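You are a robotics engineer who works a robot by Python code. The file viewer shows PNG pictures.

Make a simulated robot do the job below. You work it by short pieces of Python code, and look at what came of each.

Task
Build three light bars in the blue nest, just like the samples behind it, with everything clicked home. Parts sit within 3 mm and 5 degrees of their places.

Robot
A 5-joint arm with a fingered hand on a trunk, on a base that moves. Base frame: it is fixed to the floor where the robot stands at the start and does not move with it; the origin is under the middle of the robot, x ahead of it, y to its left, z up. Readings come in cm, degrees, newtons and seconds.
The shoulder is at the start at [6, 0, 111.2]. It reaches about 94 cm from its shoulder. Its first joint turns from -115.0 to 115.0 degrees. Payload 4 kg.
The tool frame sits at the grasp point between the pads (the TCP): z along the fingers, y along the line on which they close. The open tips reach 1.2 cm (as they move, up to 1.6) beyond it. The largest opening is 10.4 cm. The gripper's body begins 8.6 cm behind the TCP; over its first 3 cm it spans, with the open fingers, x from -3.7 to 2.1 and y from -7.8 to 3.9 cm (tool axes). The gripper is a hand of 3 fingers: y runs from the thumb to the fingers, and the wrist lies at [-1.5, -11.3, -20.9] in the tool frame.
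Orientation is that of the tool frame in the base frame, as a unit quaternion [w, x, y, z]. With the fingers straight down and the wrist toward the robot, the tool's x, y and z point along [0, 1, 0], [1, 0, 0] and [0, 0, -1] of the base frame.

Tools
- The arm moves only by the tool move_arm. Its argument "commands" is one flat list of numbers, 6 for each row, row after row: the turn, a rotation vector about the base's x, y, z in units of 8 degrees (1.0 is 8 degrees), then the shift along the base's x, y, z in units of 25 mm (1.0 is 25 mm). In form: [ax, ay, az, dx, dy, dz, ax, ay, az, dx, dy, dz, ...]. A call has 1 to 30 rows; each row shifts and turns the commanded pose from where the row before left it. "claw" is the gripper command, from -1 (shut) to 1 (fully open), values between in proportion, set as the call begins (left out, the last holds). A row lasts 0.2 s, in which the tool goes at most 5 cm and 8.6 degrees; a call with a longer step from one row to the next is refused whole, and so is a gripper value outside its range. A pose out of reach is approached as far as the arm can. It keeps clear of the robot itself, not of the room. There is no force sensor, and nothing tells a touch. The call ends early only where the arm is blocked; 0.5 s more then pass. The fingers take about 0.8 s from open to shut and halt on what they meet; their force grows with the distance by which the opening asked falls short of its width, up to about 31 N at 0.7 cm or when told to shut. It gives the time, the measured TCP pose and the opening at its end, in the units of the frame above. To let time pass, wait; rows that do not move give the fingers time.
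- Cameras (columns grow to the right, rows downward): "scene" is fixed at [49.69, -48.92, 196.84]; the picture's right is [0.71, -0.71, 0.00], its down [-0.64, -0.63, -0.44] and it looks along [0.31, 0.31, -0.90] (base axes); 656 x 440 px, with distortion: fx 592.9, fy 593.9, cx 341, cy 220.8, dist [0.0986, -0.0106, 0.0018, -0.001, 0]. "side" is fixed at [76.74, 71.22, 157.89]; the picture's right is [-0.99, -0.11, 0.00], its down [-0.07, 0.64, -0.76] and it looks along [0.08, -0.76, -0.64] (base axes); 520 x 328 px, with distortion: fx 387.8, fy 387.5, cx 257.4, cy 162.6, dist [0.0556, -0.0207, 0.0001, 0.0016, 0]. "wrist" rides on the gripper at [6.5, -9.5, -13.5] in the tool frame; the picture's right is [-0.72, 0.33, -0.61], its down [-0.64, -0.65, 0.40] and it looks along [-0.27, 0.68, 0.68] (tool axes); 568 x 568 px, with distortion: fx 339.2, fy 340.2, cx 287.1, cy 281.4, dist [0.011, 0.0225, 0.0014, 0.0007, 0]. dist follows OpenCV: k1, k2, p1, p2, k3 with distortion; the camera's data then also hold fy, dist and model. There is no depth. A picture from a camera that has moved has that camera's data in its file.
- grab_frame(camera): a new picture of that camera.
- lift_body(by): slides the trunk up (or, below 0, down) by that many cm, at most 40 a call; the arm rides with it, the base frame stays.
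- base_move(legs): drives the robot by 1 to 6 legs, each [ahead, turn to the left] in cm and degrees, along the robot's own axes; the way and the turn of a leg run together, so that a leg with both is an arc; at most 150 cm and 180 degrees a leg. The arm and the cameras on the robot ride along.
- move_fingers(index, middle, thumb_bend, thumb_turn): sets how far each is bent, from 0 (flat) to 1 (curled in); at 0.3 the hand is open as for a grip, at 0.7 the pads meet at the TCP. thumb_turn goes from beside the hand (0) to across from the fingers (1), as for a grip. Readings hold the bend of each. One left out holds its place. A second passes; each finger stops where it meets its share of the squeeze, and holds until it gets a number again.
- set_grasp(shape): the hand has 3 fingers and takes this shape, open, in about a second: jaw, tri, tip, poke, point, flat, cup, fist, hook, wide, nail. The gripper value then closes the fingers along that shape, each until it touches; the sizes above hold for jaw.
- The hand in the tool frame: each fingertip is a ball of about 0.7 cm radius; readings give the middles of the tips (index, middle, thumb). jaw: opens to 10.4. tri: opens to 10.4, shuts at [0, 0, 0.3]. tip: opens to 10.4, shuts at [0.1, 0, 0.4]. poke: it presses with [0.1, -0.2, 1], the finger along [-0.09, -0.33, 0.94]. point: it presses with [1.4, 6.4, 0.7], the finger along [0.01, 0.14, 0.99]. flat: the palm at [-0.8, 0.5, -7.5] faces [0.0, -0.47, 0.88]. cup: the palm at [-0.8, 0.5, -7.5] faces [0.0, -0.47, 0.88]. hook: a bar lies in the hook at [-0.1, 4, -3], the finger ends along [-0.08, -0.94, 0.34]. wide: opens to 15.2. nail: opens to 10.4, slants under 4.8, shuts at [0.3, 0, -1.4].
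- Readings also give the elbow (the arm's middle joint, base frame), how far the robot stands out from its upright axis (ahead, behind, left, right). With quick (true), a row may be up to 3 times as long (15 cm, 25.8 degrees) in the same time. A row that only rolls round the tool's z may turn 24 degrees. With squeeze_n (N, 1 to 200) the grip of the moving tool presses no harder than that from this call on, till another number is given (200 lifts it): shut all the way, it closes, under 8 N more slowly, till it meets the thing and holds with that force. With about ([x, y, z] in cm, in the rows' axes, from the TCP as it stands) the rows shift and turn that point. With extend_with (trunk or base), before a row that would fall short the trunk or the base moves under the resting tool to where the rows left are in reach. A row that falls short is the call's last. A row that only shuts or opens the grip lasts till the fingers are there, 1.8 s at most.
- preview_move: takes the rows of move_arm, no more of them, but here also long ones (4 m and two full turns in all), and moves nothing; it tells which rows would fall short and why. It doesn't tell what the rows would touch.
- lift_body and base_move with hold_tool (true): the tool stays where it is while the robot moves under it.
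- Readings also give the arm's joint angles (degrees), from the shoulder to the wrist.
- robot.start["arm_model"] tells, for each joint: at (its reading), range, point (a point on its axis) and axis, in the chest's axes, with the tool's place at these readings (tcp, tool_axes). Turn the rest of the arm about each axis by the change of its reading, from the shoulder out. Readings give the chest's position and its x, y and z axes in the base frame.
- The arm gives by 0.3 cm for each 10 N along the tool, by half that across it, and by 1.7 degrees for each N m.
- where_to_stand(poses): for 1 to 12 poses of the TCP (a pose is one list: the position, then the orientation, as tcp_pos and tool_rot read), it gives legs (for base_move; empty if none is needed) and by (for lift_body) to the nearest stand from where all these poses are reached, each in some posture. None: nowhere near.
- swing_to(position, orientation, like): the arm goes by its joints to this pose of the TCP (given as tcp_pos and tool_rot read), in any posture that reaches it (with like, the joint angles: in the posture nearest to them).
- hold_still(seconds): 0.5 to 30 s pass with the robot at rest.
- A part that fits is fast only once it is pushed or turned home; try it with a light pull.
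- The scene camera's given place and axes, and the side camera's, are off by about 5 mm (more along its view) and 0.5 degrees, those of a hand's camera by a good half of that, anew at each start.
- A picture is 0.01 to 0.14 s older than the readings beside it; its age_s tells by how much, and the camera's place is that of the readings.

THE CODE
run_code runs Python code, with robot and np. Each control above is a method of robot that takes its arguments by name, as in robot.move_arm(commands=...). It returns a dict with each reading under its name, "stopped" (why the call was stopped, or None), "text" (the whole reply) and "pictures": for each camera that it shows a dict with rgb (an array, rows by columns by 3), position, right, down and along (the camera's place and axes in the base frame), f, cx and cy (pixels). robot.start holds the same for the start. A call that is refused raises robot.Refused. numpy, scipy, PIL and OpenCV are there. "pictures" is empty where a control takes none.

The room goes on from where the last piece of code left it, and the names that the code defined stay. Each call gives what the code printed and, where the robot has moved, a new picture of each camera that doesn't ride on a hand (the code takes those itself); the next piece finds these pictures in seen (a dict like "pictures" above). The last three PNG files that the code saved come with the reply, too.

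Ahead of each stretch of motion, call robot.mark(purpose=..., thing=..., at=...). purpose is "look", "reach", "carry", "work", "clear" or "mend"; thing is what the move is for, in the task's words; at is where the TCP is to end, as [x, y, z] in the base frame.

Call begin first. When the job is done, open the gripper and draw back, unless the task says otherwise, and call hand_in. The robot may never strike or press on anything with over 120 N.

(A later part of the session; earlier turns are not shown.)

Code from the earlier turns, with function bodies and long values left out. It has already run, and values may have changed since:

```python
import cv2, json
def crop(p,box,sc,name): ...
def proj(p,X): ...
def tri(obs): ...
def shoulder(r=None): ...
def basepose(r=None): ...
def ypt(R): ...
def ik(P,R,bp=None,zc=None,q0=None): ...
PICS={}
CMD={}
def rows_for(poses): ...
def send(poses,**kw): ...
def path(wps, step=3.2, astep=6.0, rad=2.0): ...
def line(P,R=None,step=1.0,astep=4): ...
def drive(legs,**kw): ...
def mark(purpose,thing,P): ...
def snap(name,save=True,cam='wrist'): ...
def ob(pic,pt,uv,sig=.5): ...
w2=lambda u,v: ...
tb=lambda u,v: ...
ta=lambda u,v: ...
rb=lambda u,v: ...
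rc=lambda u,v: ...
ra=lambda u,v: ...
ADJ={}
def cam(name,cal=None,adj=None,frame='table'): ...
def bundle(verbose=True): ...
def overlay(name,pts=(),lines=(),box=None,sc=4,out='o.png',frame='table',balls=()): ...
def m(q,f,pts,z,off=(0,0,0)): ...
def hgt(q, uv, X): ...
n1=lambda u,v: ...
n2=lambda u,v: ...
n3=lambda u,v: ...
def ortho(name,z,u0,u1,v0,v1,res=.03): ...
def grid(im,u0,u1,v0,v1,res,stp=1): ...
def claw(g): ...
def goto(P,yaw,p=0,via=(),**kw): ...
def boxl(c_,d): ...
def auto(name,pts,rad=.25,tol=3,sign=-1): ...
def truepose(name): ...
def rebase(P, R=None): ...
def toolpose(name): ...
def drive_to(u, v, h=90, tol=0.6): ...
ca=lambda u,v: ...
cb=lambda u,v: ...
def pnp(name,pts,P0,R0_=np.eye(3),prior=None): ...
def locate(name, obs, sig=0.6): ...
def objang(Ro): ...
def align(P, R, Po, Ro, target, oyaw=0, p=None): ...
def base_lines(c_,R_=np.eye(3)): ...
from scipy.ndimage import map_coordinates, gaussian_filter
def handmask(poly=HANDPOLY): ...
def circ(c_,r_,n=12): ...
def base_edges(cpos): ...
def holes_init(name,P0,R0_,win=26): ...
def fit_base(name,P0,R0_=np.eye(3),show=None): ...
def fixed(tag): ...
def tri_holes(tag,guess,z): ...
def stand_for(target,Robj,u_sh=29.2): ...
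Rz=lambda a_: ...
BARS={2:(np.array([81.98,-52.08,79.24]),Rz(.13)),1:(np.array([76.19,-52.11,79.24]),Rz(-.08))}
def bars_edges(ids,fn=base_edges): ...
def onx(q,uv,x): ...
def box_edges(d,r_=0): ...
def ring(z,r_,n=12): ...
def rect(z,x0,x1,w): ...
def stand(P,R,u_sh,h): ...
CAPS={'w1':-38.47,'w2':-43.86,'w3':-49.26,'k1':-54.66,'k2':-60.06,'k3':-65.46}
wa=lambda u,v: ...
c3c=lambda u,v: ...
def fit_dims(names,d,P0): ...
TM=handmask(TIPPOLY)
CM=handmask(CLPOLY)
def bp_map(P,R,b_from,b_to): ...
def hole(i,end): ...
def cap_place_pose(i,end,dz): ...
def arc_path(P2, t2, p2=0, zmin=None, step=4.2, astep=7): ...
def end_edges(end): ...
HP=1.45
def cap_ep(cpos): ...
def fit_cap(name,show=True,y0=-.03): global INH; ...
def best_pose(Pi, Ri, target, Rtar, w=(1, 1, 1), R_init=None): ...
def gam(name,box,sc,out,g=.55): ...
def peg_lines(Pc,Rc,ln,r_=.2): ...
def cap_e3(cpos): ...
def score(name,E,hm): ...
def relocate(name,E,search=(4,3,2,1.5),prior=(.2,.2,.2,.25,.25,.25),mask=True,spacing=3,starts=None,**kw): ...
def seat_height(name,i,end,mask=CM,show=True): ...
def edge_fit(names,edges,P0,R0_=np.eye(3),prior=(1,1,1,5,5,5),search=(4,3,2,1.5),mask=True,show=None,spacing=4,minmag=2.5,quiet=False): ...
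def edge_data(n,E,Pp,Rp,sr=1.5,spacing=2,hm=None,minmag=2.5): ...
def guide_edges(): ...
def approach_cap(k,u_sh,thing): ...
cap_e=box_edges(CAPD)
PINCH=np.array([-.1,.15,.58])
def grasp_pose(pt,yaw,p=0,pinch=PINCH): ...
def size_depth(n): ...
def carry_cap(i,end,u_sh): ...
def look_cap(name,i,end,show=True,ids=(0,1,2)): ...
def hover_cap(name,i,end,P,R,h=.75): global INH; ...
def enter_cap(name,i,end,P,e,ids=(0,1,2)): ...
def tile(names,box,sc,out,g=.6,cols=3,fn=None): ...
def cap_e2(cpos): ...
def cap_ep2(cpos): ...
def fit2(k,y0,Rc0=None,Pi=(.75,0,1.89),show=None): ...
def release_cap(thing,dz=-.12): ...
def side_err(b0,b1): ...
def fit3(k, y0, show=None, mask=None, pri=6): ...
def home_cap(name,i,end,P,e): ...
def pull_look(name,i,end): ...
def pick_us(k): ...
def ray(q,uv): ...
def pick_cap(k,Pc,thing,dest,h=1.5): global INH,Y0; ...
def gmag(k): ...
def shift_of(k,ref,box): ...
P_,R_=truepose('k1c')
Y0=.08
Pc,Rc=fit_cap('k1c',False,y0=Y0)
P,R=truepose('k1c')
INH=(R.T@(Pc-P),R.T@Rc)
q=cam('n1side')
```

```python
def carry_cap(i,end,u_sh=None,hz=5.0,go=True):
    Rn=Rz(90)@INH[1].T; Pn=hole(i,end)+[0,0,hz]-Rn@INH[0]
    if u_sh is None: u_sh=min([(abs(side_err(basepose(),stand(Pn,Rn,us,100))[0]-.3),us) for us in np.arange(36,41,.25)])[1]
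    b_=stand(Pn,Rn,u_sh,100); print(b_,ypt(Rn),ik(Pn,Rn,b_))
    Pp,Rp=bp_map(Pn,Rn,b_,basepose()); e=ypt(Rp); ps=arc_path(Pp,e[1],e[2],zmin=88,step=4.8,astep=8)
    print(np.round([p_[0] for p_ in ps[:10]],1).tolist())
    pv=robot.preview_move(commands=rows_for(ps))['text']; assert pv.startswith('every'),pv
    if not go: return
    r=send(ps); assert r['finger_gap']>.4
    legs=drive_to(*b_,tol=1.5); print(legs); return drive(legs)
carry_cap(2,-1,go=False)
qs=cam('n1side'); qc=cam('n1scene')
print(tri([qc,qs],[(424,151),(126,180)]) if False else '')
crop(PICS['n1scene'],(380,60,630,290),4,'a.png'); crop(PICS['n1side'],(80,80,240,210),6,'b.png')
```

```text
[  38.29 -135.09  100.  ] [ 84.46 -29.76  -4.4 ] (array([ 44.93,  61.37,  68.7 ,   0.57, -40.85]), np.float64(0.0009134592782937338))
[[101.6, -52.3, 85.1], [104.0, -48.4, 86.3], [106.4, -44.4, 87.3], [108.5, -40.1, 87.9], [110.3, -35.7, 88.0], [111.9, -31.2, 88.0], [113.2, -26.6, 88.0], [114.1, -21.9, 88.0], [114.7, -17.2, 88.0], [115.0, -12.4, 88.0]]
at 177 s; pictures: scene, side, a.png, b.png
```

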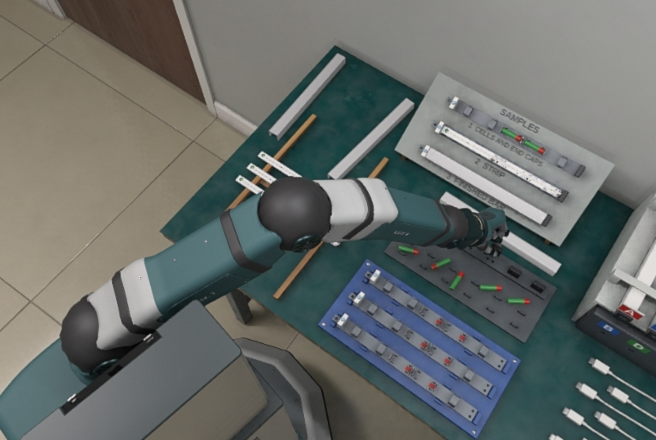

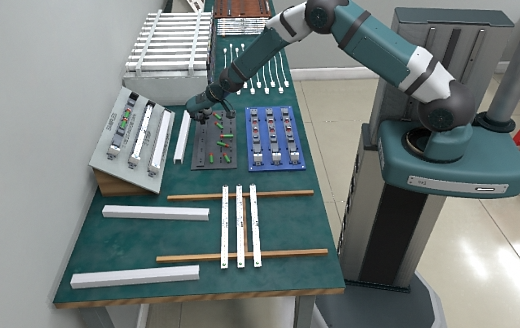

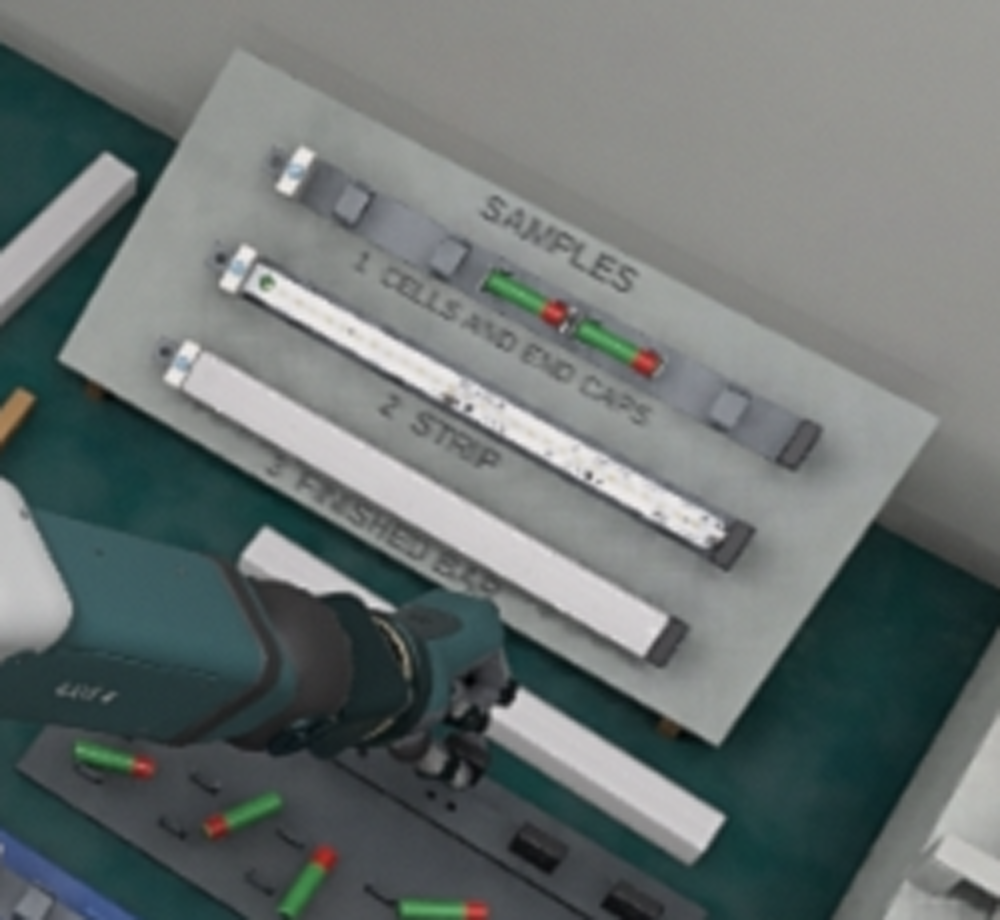

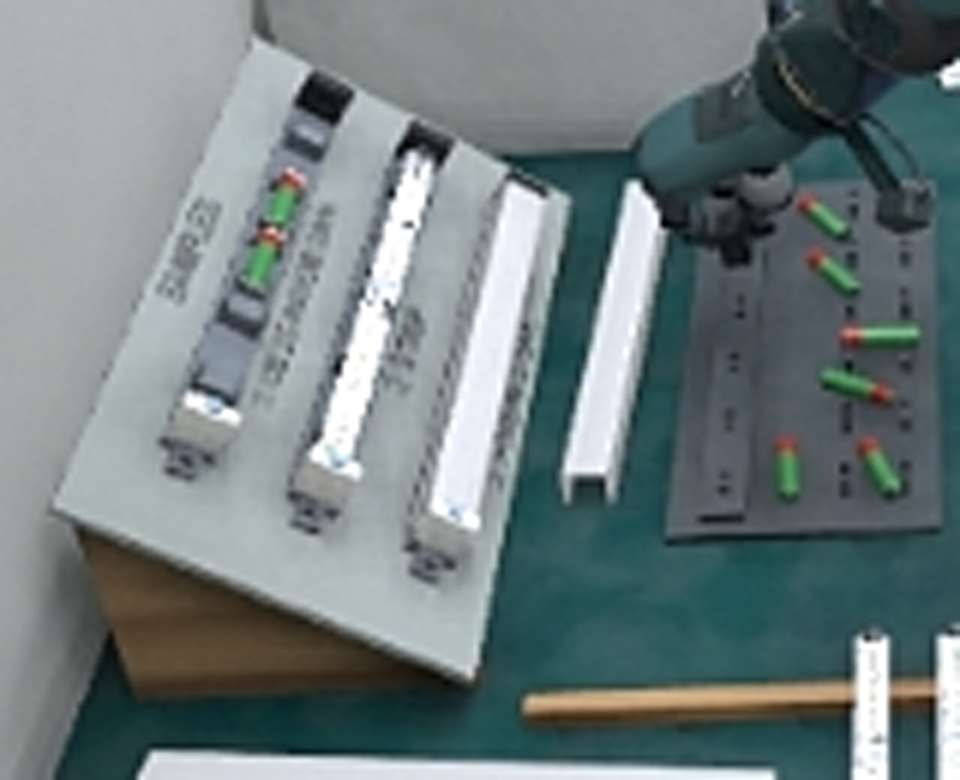

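```python
def arc_path(P2,t2,p2=0,zmin=None,step=4.2,astep=7,umax=106.5):
    sh=shoulder(); a_=CMD['P']-sh; b_=np.array(P2)-sh; t0=ypt(CMD['R'])[1]
    r0,r1=np.hypot(*a_[:2]),np.hypot(*b_[:2]); f0,f1=np.arctan2(a_[1],a_[0]),np.arctan2(b_[1],b_[0]); W=[]
    for x in np.linspace(0,1,7)[1:]:
        rr=r0+(r1-r0)*x; ff=f0+(f1-f0)*x; z=CMD['P'][2]+(P2[2]-CMD['P'][2])*x
        if zmin and x<1: z=max(z,zmin)
        if x<1: rr=min(rr,(max(umax,P2[0],CMD['P'][0])-sh[0])/max(np.cos(ff),.01))
        W.append(([sh[0]+rr*np.cos(ff),sh[1]+rr*np.sin(ff),z],t0+(t2-t0)*x,p2))
    return path(W,step=step,astep=astep,rad=6)
r=carry_cap(2,-1,38.3)
P,R,Pc,Rc,e=look_cap('k1d',2,-1,True)
overlay('k1d',lines=bars_edges((0,1,2),end_edges(-1))+guide_edges(),box=(0,100,400,500),sc=2.5,out='a.png')
```

```text
[  39.34 -133.59  100.  ] [ 84.46 -29.76  -4.4 ] (array([ 44.93,  58.46,  74.74,  -2.56, -40.85]), np.float64(0.0009242438664020082))
[[101.3, -52.3, 85.1], [103.3, -48.4, 86.2], [105.2, -44.4, 87.2], [106.2, -40.0, 87.8], [106.5, -35.5, 88.0], [106.5, -30.9, 88.0], [106.5, -26.4, 88.0], [106.5, -21.9, 88.0], [106.5, -17.3, 88.0], [106.5, -12.8, 88.0]]
t=181.0 P=[104.73  24.93  86.22] ypt=[ 62.7 -30.2  -4.4] err=[ 0.32 -0.48  0.16] gap=0.54 base=[ 40.19 -20.72  78.41] zc=111.14 stop=None
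[[np.float64(-113.53833982530436), np.float64(21.594891215500866)]]
t=186.8 P=[ 81.62 -66.48  86.25] ypt=[ 84.6 -30.1  -4.4] err=[0. 0. 0.] gap=0.54 base=[  38.81 -132.97  100.17] zc=111.14 stop=None
reloc [ 0.19 -0.21  0.06  0.05  0.11  0.  ] score [21.7 20.1 21.7 16.5 21.7]
fit [ 81.72 -66.51  86.06] angles [86.48  0.78 -3.41] n 46 med 0.16 sd [0.02 0.01 0.02 0.7  0.9  1.31]
bottom [ 81.71 -66.42  84.62] in hand [0.94 0.07 1.35] tool [ 81.84 -66.6   86.25] [ 84.65 -30.05  -4.44]
peg err [-0.34  0.55  5.2 ] lag [ 0.22 -0.12  0.  ]
at 187 s; pictures: scene, side, o.png, a.png
```

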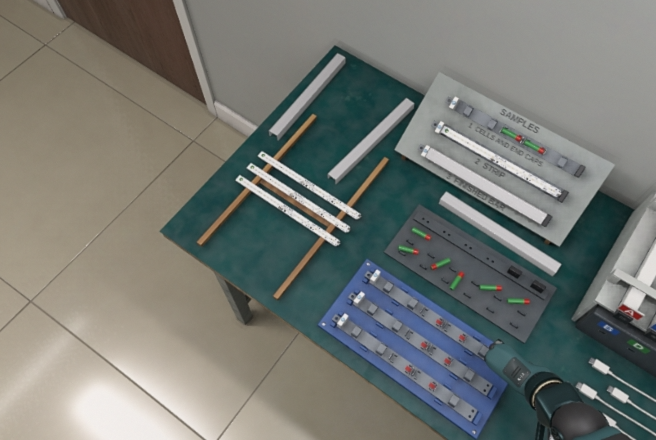

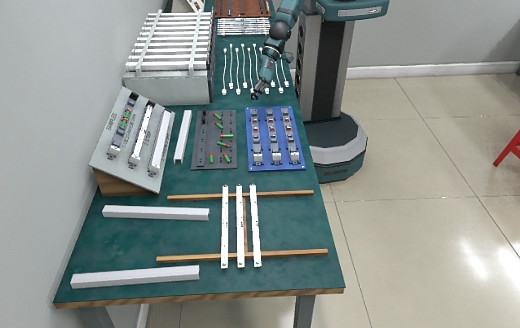

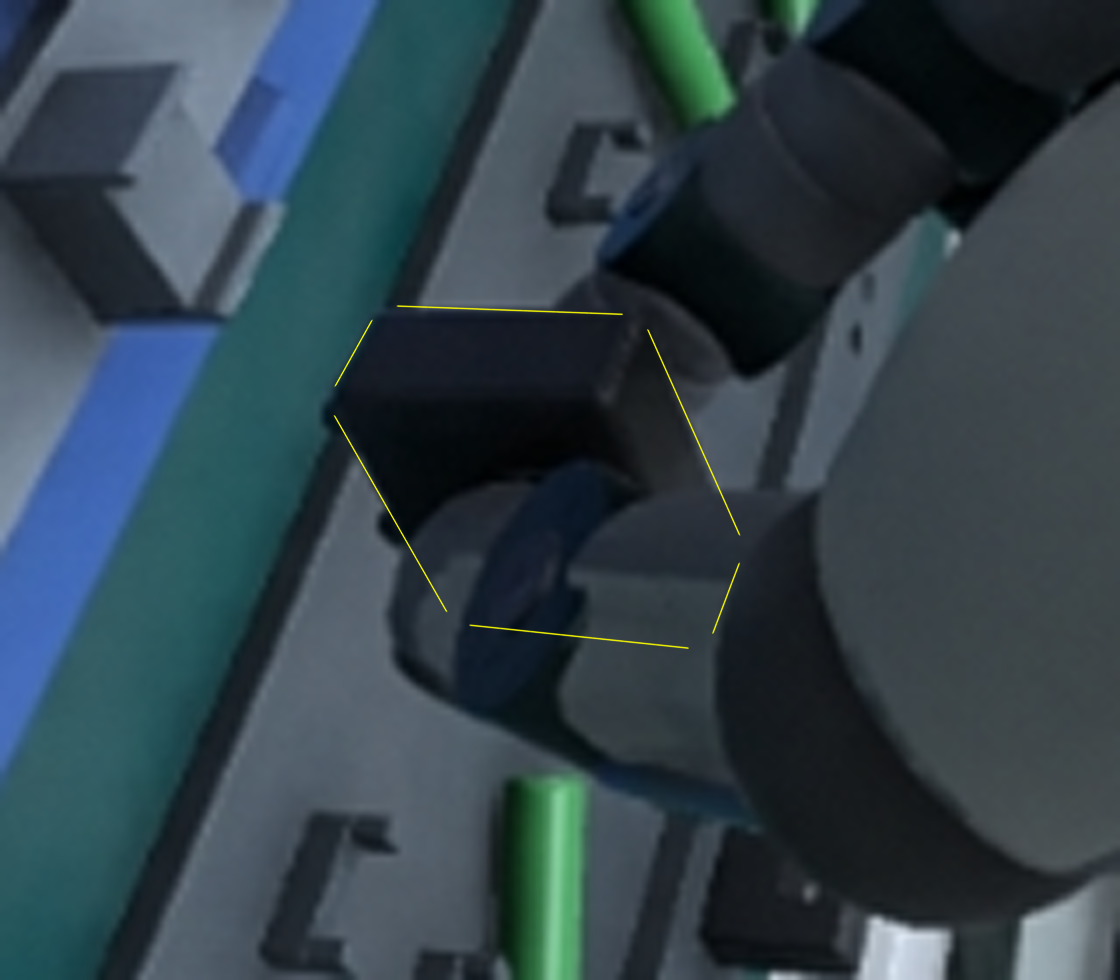

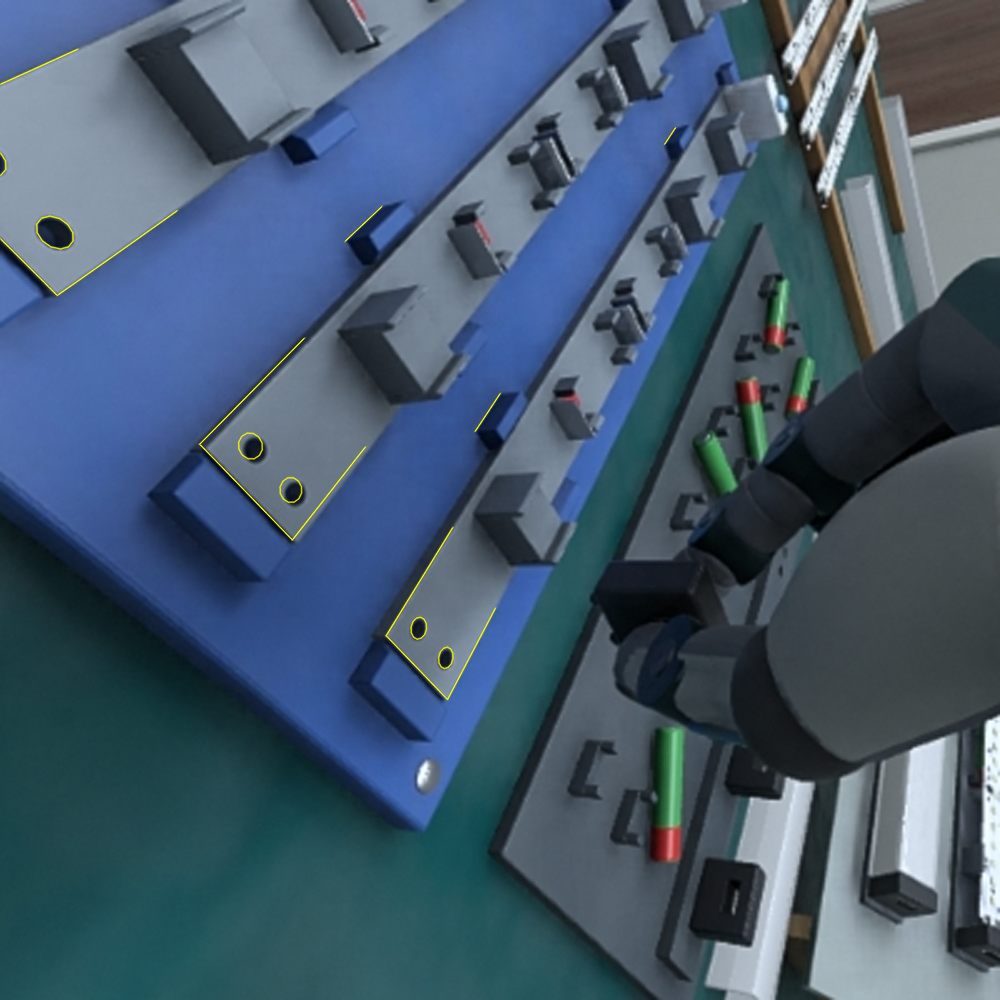

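```python
for k in ['k1c','k1d']:
    f_=np.array(PICS[k]['state']['fingertips']); print(k,shift_of(k,'w2c',(248,352,285,384)),f_[2],f_[0],PICS[k]['state']['finger_gap'])
def gover(name,lines,box,sc,out,g=.5):
    tile([name],box,sc,out,g=g,cols=1,fn=lambda k:[np.concatenate([np.linspace(a_,b_,6) for a_,b_ in zip(np.array(L)[:-1],np.array(L)[1:])]) for L in lines])
def cap_lines(name,Pc,Rc,L=.42): return [Pc+np.array(l)@Rc.T for l in cap_e2(Rc.T@(cam(name)['position']-Pc))+[circ([0,y_,-L],.19) for y_ in (-.6,.6)]]
INH=(R.T@(Pc-P),R.T@Rc); Pc,Rc=fit_cap('k1d',False,y0=Y0)
gover('k1d',cap_lines('k1d',Pc,Rc),(220,305,320,385),10,'a.png')
tile(['k1c','k1d'],(220,305,320,385),7,'b.png',cols=2,g=.5)
def fit_end(name,i,end,mask=None):
    Pb,Rb=edge_fit(name,[np.array(l)-[0,14.9*end,0] for l in end_edges(end)(None)],hole(i,end),BARS[i][1],prior=(.2,.2,.005,.3,.1,.1),mask=CM if mask is None else mask,spacing=1.5,search=(3,2,1.5),quiet=True); return Pb-hole(i,end)
for i in range(3): print(i,fit_end('k1d',i,-1))
```

```text
k1c [ 0.8 -0.6 -1.2] [ 0.08 -1.07  0.34] [0.21 0.8  0.38] 0.53
k1d [ 0.82 -2.   -3.2 ] [ 0.25 -1.03  0.35] [0.21 0.8  0.38] 0.54
fit [ 81.76 -66.5   86.04] angles [84.46  1.   -3.5 ] n 48 med 0.15 sd [0.02 0.01 0.02 0.69 0.84 1.34]
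bottom [ 81.74 -66.41  84.59] in hand [0.93 0.07 1.39] tool [ 81.84 -66.6   86.25] [ 84.65 -30.05  -4.44]
0 [-0. -0. -0.]
1 [ 0.12  0.02 -0.  ]
2 [-0.   -0.02  0.  ]
at 187 s; pictures: a.png, b.png
```

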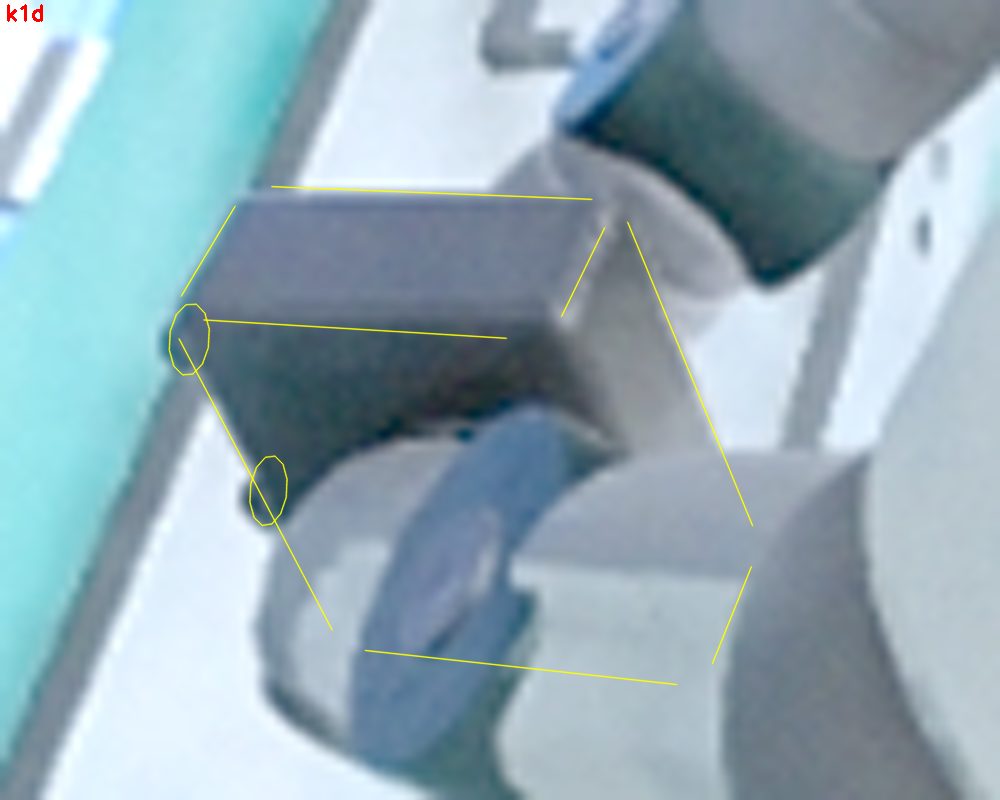

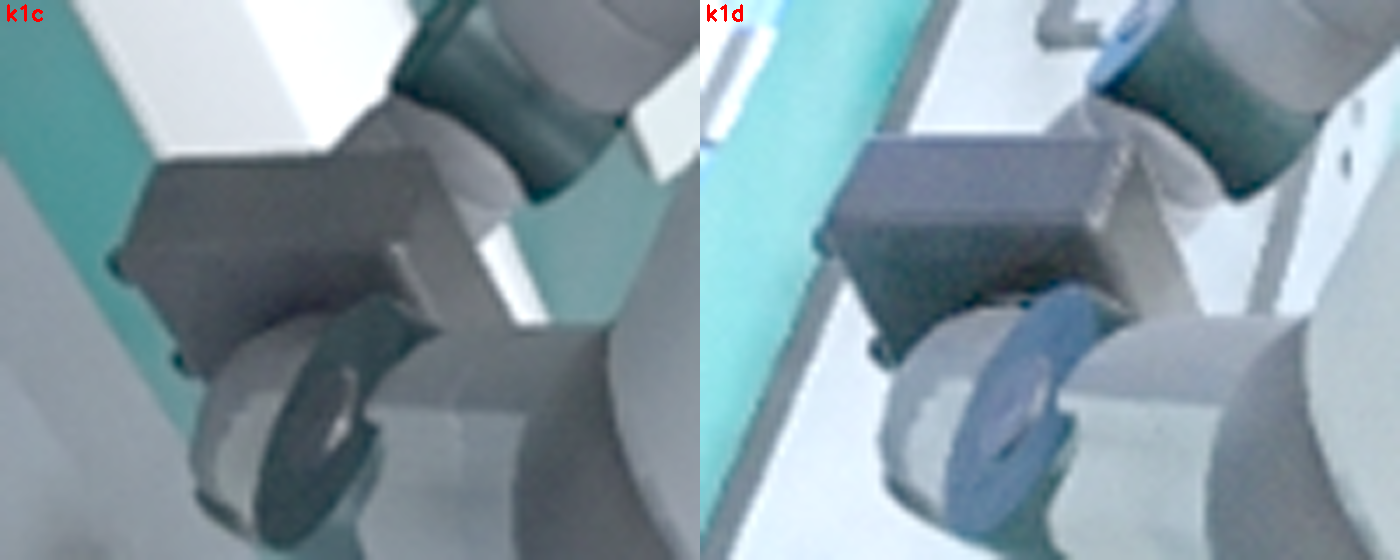

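```python
KD=(.89,2.53,2.14)
def make_cap(d,z0,pegs=True,inner=True):
    be=box_edges(d)
    def fn(cpos):
        cpos=cpos+[0,0,HP-z0]; E=[np.array(l) for l in be(cpos)]; sx=np.sign(cpos[0]); sy=np.sign(cpos[1])
        if inner: E.append(np.array([[sx*(d[0]/2-.01),sy*(d[1]/2-.01),.25],[sx*(d[0]/2-.01),sy*(d[1]/2-.01),d[2]-.3]]))
        return [l+[0,0,z0-HP] for l in E]
    return fn
kcap=make_cap(KD,.03)
def fit_k(name,y0,show=None,pri=5):
    global INH
    P_,R_=truepose(name); ax=int(abs(R_[1,1])>abs(R_[0,1])); pr=[.3,.3,.3,pri,pri,pri]; pr[ax]=.005; best=None
    if name+'_g' not in PICS:
        PICS[name+'_g']=dict(PICS[name]); PICS[name+'_g']['rgb']=np.clip((PICS[name]['rgb']/255.)**.6*255*1.3,0,255).astype(np.uint8)
    ADJ[name+'_g']=ADJ.get(name,np.zeros(6))
    for dz in (-.08,0,.08):
        for dx in (-.08,0,.08):
            Pi=INH[0]+INH[1]@[0,0,HP]+[dx,0,dz]; Pi[1]=y0
            Pq,Rq=edge_fit(name+'_g',kcap,P_+R_@Pi,R_@INH[1],prior=pr,mask=CM,spacing=1,search=(3,2,1.5,1.5),minmag=2,quiet=True)
            s=score(name+'_g',[Pq+np.array(l)@Rq.T for l in kcap(Rq.T@(cam(name)['position']-Pq))],CM)
            if best is None or s>best[0]: best=(s,Pq,Rq)
    s,Pq,Rq=best; Pb=Pq-Rq@[0,0,HP]
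    if show: gover(name,[Pq+np.array(l)@Rq.T for l in kcap(Rq.T@(cam(name)['position']-Pq))]+[Pb+np.array(circ([0,y_,-.42],.19))@Rq.T for y_ in (-.6,.6)],(220,305,320,385),10,show)
    print('fit_k',round(s,1),Pb,objang(Rq),'in hand',R_.T@(Pb-P_)); return Pb,Rq
Y0=.11
Pc,Rc=fit_k('k1d',Y0,'a.png')
```

```text
fit_k 19.8 [ 81.6  -66.53  84.55] [83.27  5.57  3.2 ] in hand [ 1.06 -0.05  1.35]
at 187 s; pictures: a.png
```

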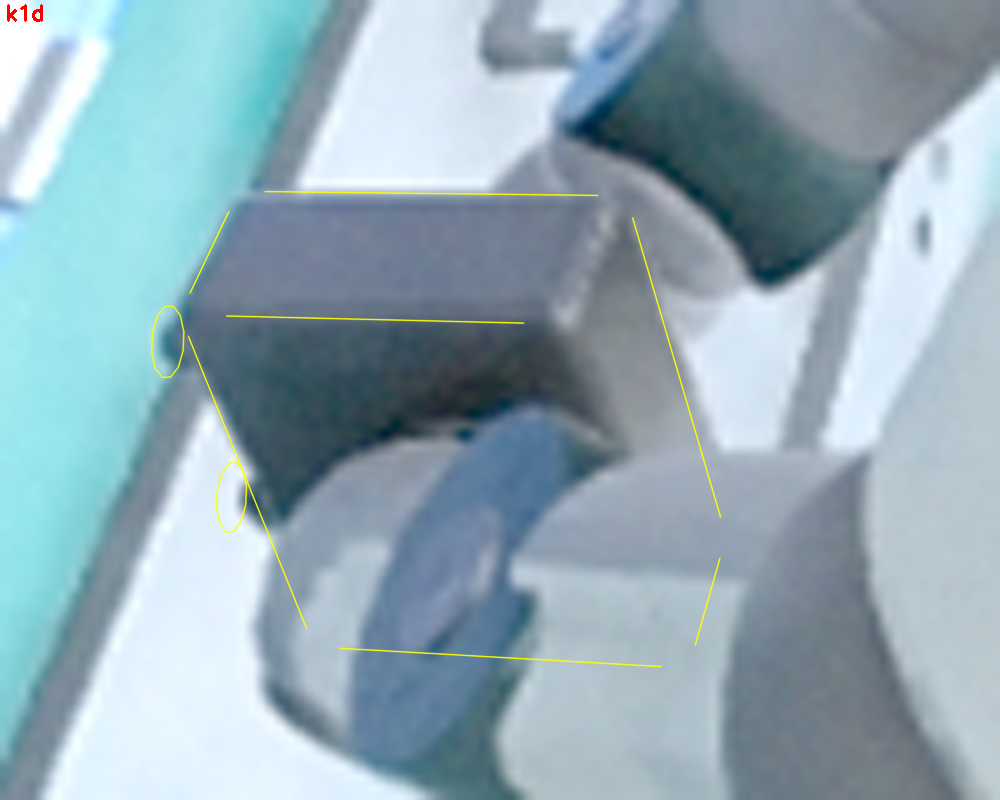

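```python
PEG=[.45,.19]
def make_cap(d,z0):
    be=box_edges(d)
    def fn(cpos):
        cpos=cpos+[0,0,HP-z0]; sx=np.sign(cpos[0]); sy=np.sign(cpos[1]); E=[]
        for l in be(cpos):
            l=np.array(l)
            if abs(l[0,2])+abs(l[1,2])<1e-6 and abs(l[0,0]-l[1,0])<1e-6: l[:,1]=[sy*.25,sy*.72]
            E.append(l)
        E.append(np.array([[sx*(d[0]/2-.01),sy*(d[1]/2-.01),.25],[sx*(d[0]/2-.01),sy*(d[1]/2-.01),d[2]-.3]]))
        a=np.radians(np.linspace(-40,40,5))
        for y_ in (-.6,.6): E.append(np.c_[sx*PEG[1]*np.cos(a),y_+PEG[1]*np.sin(a),-np.ones(5)*(PEG[0]+z0)])
        return [l+[0,0,z0-HP] for l in E]
    return fn
kcap=make_cap(KD,.03)
Pc,Rc=fit_cap('k1d',False,y0=Y0); P,R=truepose('k1d'); INH=(R.T@(Pc-P),R.T@Rc)
for L in (.4,.45,.5):
    PEG[0]=L; fit_k('k1d',Y0,'a.png' if L==.45 else None,pri=3)
PEG[0]=.45
```

```text
fit [ 81.78 -66.47  86.02] angles [85.14  0.78 -3.45] n 45 med 0.13 sd [0.02 0.01 0.02 0.7  0.9  1.32]
bottom [ 81.77 -66.39  84.58] in hand [0.92 0.1  1.42] tool [ 81.84 -66.6   86.25] [ 84.65 -30.05  -4.44]
fit_k 20.5 [ 81.66 -66.47  84.6 ] [84.53  1.81 -0.36] in hand [0.99 0.02 1.34]
fit_k 20.7 [ 81.68 -66.44  84.61] [84.64  0.93 -1.42] in hand [0.97 0.04 1.34]
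fit_k 20.7 [ 81.7  -66.42  84.61] [84.81  0.06 -2.33] in hand [0.95 0.07 1.35]
at 187 s; pictures: a.png
```

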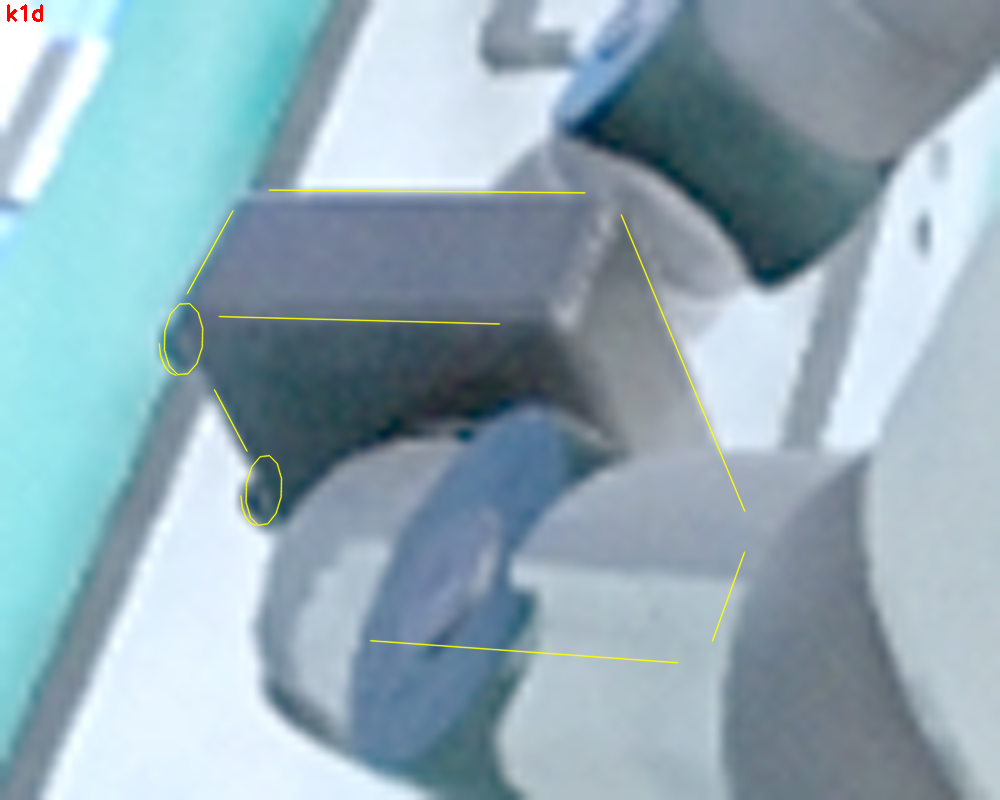

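```python
PEG[0]=.47; Pc,Rc=fit_k('k1d',Y0,None,pri=3); INH=(R.T@(Pc-P),R.T@Rc)
Pn,Rn=best_pose(INH[0]+INH[1]@[0,0,-.3],INH[1],hole(2,-1)+[0,0,.5],Rz(90)); print(objang(Rn@INH[1]))
Rw=Rz(90)@INH[1].T; print(ypt(Rw), stand(Pn,Rw,37.8,100), basepose())
```

```text
fit_k 20.7 [ 81.69 -66.43  84.61] [84.74  0.63 -1.81] in hand [0.96 0.05 1.35]
left over [-1.87  1.33 -2.33] tool [ 89.47 -32.53  -0.76]
[87.69 -1.9   1.29]
[ 90.98 -30.66  -2.33] [  38.84 -144.35  100.  ] [  38.81 -132.97  100.17]
at 187 s; pictures: none, as the robot has not moved
```

```python
def look_k(name,i,end,show='a.png'):
    global INH
    p=snap(name,False)
    P,R=relocate(name,bars_edges((0,1,2),end_edges(end))+guide_edges(),mask=CM,spacing=2,prior=(.3,.3,.3,.15,.15,.15))
    d=fit_end(name,i,end); Pc,Rc=fit_k(name,Y0,show,pri=3); INH=(R.T@(Pc-P),R.T@Rc)
    e=Pc+Rc@[0,0,-.4]-hole(i,end)-d+[0,0,.4]; f_=np.array(p['state']['fingertips']) if 'state' in p else 0
    print('bar off',d,'peg err',e,'lag',P-CMD['P'],'thumb',shift_of(name,'w2c',(248,352,285,384))); return P,R,Pc,Rc,e
def hover_k(i,end,P,R,h=.85,d=np.zeros(3)):
    rebase(P,R); Pn,Rn=best_pose(INH[0]+INH[1]@[0,0,-.4],INH[1],hole(i,end)+d+[0,0,h-.4],Rz(90),w=(.8,1,1.3))
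    return send(line(Pn+[0,0,.6],Rn,step=1.3)+[(Pn,Rn)])
r=hover_k(2,-1,P,R)
P,R,Pc,Rc,e=look_k('k1e',2,-1); print(r['fingertips'])
```

```text
left over [-2.97  1.39 -1.42] tool [ 90.45 -33.61  -0.65]
t=187.9 P=[ 81.79 -66.98  81.88] ypt=[ 90.6 -33.7  -0.7] err=[-0.29  0.03 -0.05] gap=0.54 base=[  38.81 -132.99  100.2 ] zc=111.14 stop=None
reloc [ 0.16 -0.11  0.07  0.01  0.08  0.03] score [19.  16.7 18.9 19. ]
fit_k 20.7 [ 81.99 -66.97  80.31] [89.11 -3.87  2.16] in hand [0.95 0.04 1.35]
bar off [-0.   -0.03  0.  ] peg err [-0.03 -0.01  0.89] lag [-0.05 -0.01  0.03] thumb [ 0.83 -1.8  -3.2 ]
[[0.21, 0.8, 0.38], [-0.8, -0.32, -5.83], [0.25, -1.03, 0.35]]
at 188 s; pictures: scene, side, a.png
```

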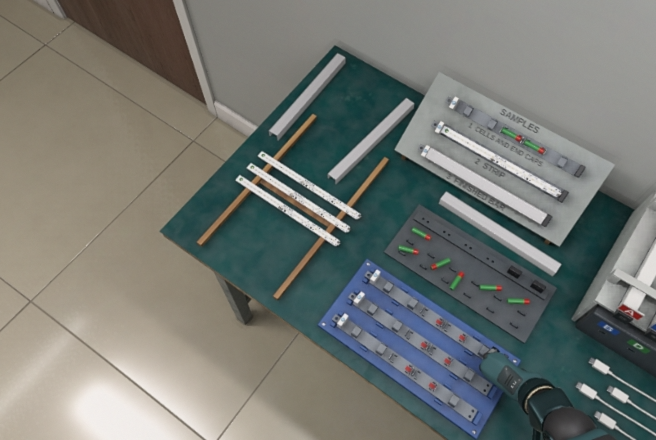

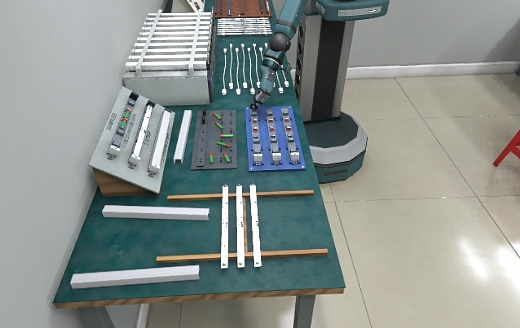

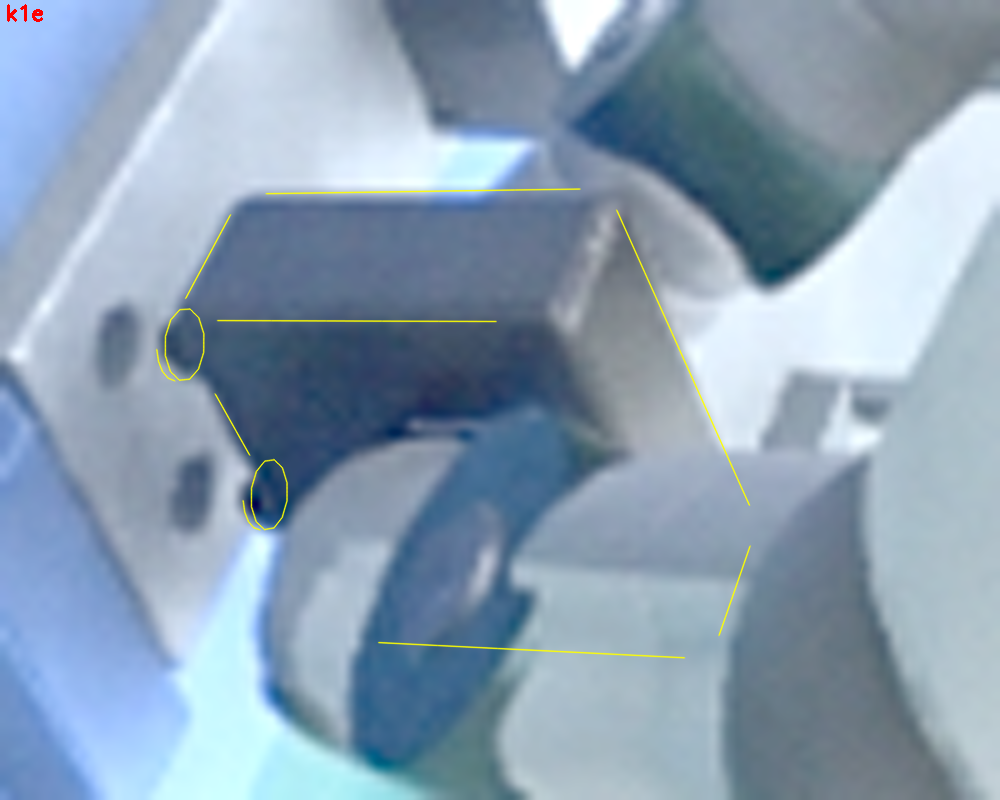

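```python
def enter_k(name,i,end,P,e,thing):
    mark('work',thing,P-[0,0,e[2]])
    Rn=CMD['R']; rebase(P); Pn=P-[e[0],e[1],0]; d=e[2]-.15
    r=send([(Pn-[0,0,d*x],Rn) for x in (.3,.6,.82,1)])
    return look_k(name,i,end)
P,R,Pc,Rc,e=enter_k('k1f',2,-1,P,e,'first black end cap')
```

```text
t=189.0 P=[ 81.82 -66.75  81.14] ypt=[ 90.6 -33.5  -0.6] err=[-0.24  0.27 -0.08] gap=0.54 base=[  38.82 -133.01  100.2 ] zc=111.15 stop=None
reloc [ 0.2  -0.18 -0.05  0.16  0.   -0.16] score [19.8 16.7 19.8 14.8 19.4 15.6 19.8]
fit_k 16.7 [ 81.92 -66.99  79.46] [89.12  1.28  6.2 ] in hand [ 1.02 -0.07  1.3 ]
bar off [-0.14 -0.15 -0.  ] peg err [0.01 0.07 0.04] lag [-0.01  0.07 -0.12] thumb [ 0.77 -1.4  -3.  ]
at 189 s; pictures: scene, side, a.png
```

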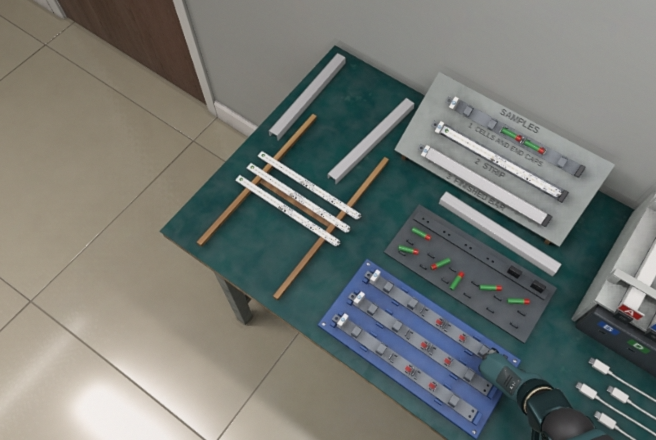

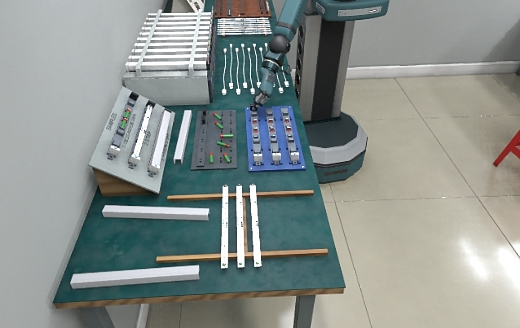

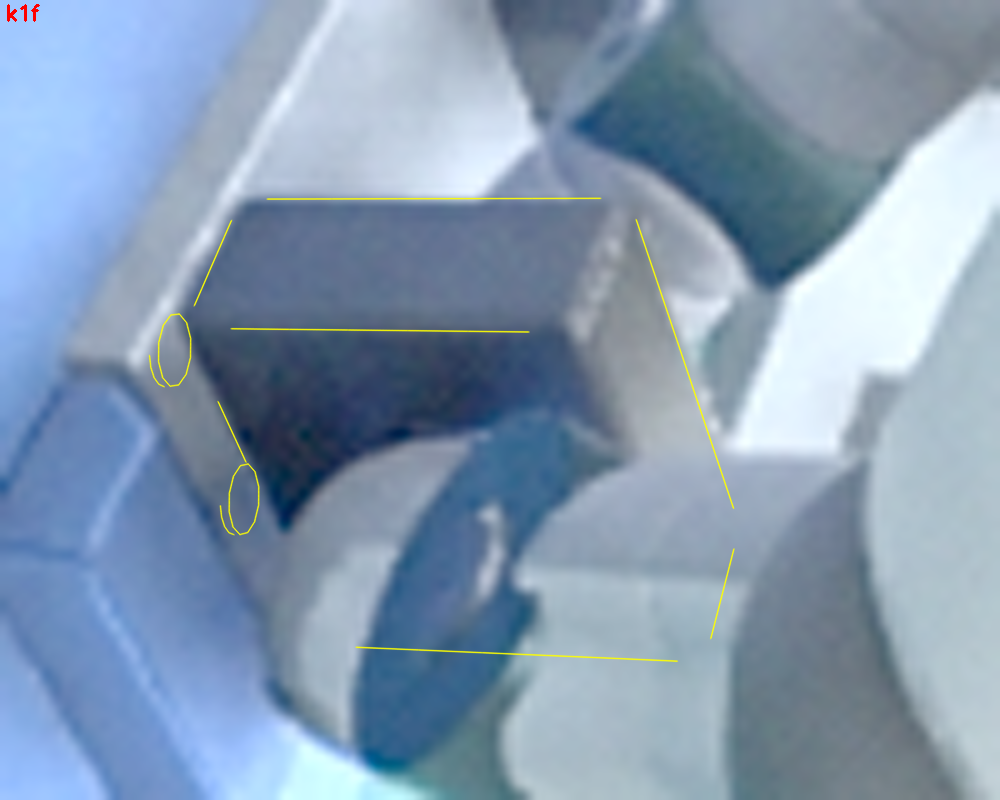

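```python
def home_k(name,i,end,P,h):
    rebase(P); Rn=CMD['R']; Ps=P-[0,0,h]
    r=send([(Ps-[0,0,z_],Rn) for z_ in (.25,.6,.9,.9)]+[(Ps+[0,0,z_],Rn) for z_ in (-.3,.35)],squeeze_n=28)
    p=snap(name,False); P,R=relocate(name,bars_edges([j for j in range(3) if j!=i],end_edges(end))+guide_edges(),mask=CM,spacing=2,prior=(.3,.3,.3,.15,.15,.15))
    print('tool rise',P-Ps); return P
P=home_k('k1g',2,-1,P,.03)
tile(['k1f','k1g'],(200,300,300,400),6,'a.png',cols=2)
```

```text
t=190.6 P=[ 81.89 -66.85  81.3 ] ypt=[ 90.6 -33.5  -0.6] err=[-0.16  0.09 -0.12] gap=0.4 base=[  38.81 -133.    100.2 ] zc=111.13 stop=None
reloc [ 0.14 -0.01  0.04  0.27  0.   -0.21] score [14.9 18.  13.6 23.1 23.1 15.  15.  14.9]
tool rise [-0.01  0.06  0.26]
at 191 s; pictures: scene, side, a.png
```

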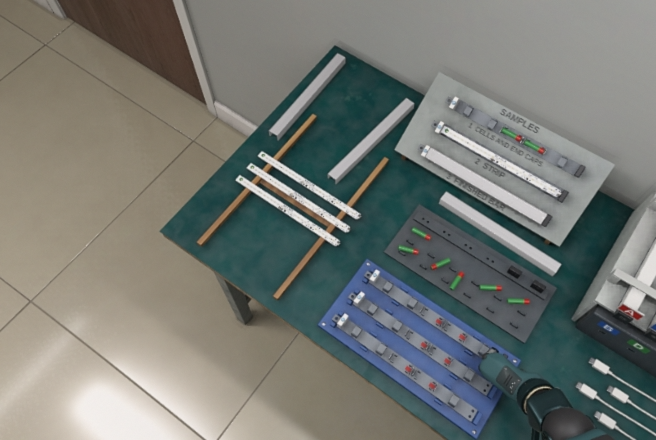

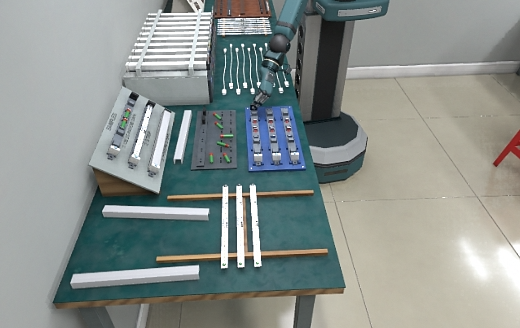

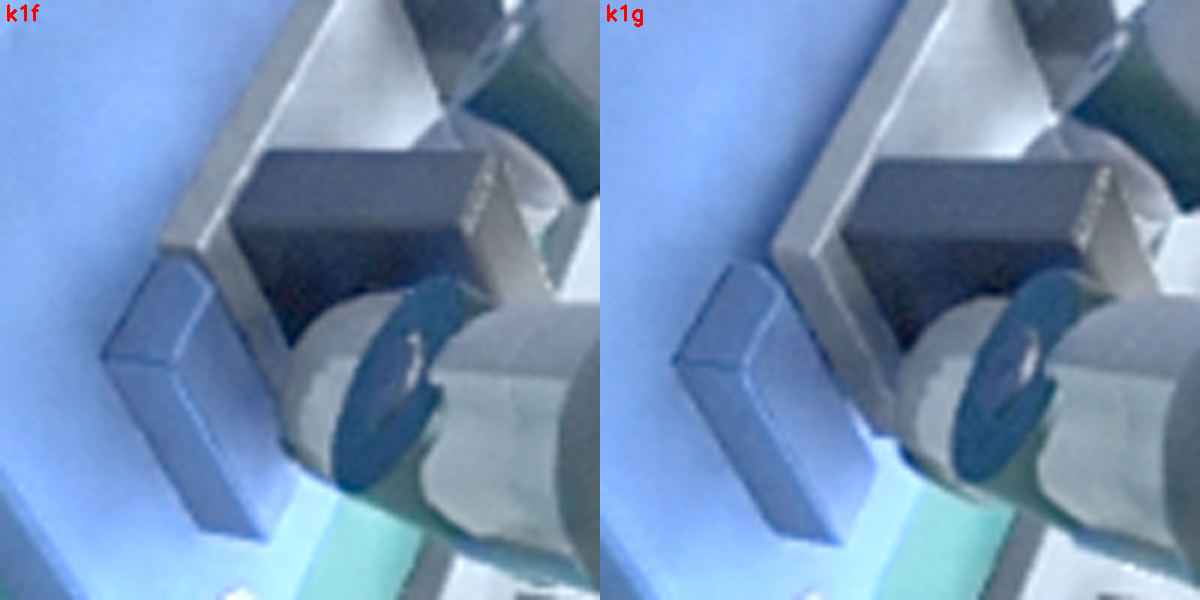

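```python
def release_cap(thing,dz=-.12,gap=2.1,up=4.2):
    P0=CMD['P']+[0,0,dz]; Rn=CMD['R']; mark('clear',thing,P0+[0,0,up])
    send([(P0,Rn)],squeeze_n=4); send([(P0,Rn)],claw=claw(gap))
    return send([(P0+[0,0,z_],Rn) for z_ in (.8,2.4,up)])
r=release_cap('first black end cap',dz=-.34,gap=1.7,up=5)
p=snap('k1h',False); P,R=relocate('k1h',bars_edges((0,1,2),end_edges(-1))+guide_edges(),mask=TM,spacing=2,prior=(.3,.3,.3,.15,.15,.15))
print([fit_end('k1h',i,-1,TM) for i in range(3)])
gam('k1h',(100,230,300,430),5,'a.png')
```

```text
t=191.3 P=[ 81.83 -66.78  81.11] ypt=[ 90.6 -33.5  -0.6] err=[-0.22  0.16  0.03] gap=0.38 base=[  38.81 -132.99  100.2 ] zc=111.14 stop=None
t=192.6 P=[ 81.85 -66.8   81.13] ypt=[ 90.6 -33.5  -0.6] err=[-0.2   0.15  0.05] gap=1.71 base=[  38.81 -132.99  100.2 ] zc=111.14 stop=None
t=193.8 P=[ 81.93 -66.96  86.13] ypt=[ 90.6 -33.7  -0.6] err=[-0.11 -0.02  0.05] gap=1.69 base=[  38.82 -133.    100.2 ] zc=111.14 stop=None
reloc [ 0.12 -0.12 -0.05  0.34  0.02 -0.18] score [17.9 19.1 17.9 17.9 17.9 17.9 19.2 19.2]
[array([-0.01, -0.  , -0.01]), array([ 0.02,  0.01, -0.  ]), array([-0.14, -0.  , -0.  ])]
at 194 s; pictures: scene, side, a.png
```

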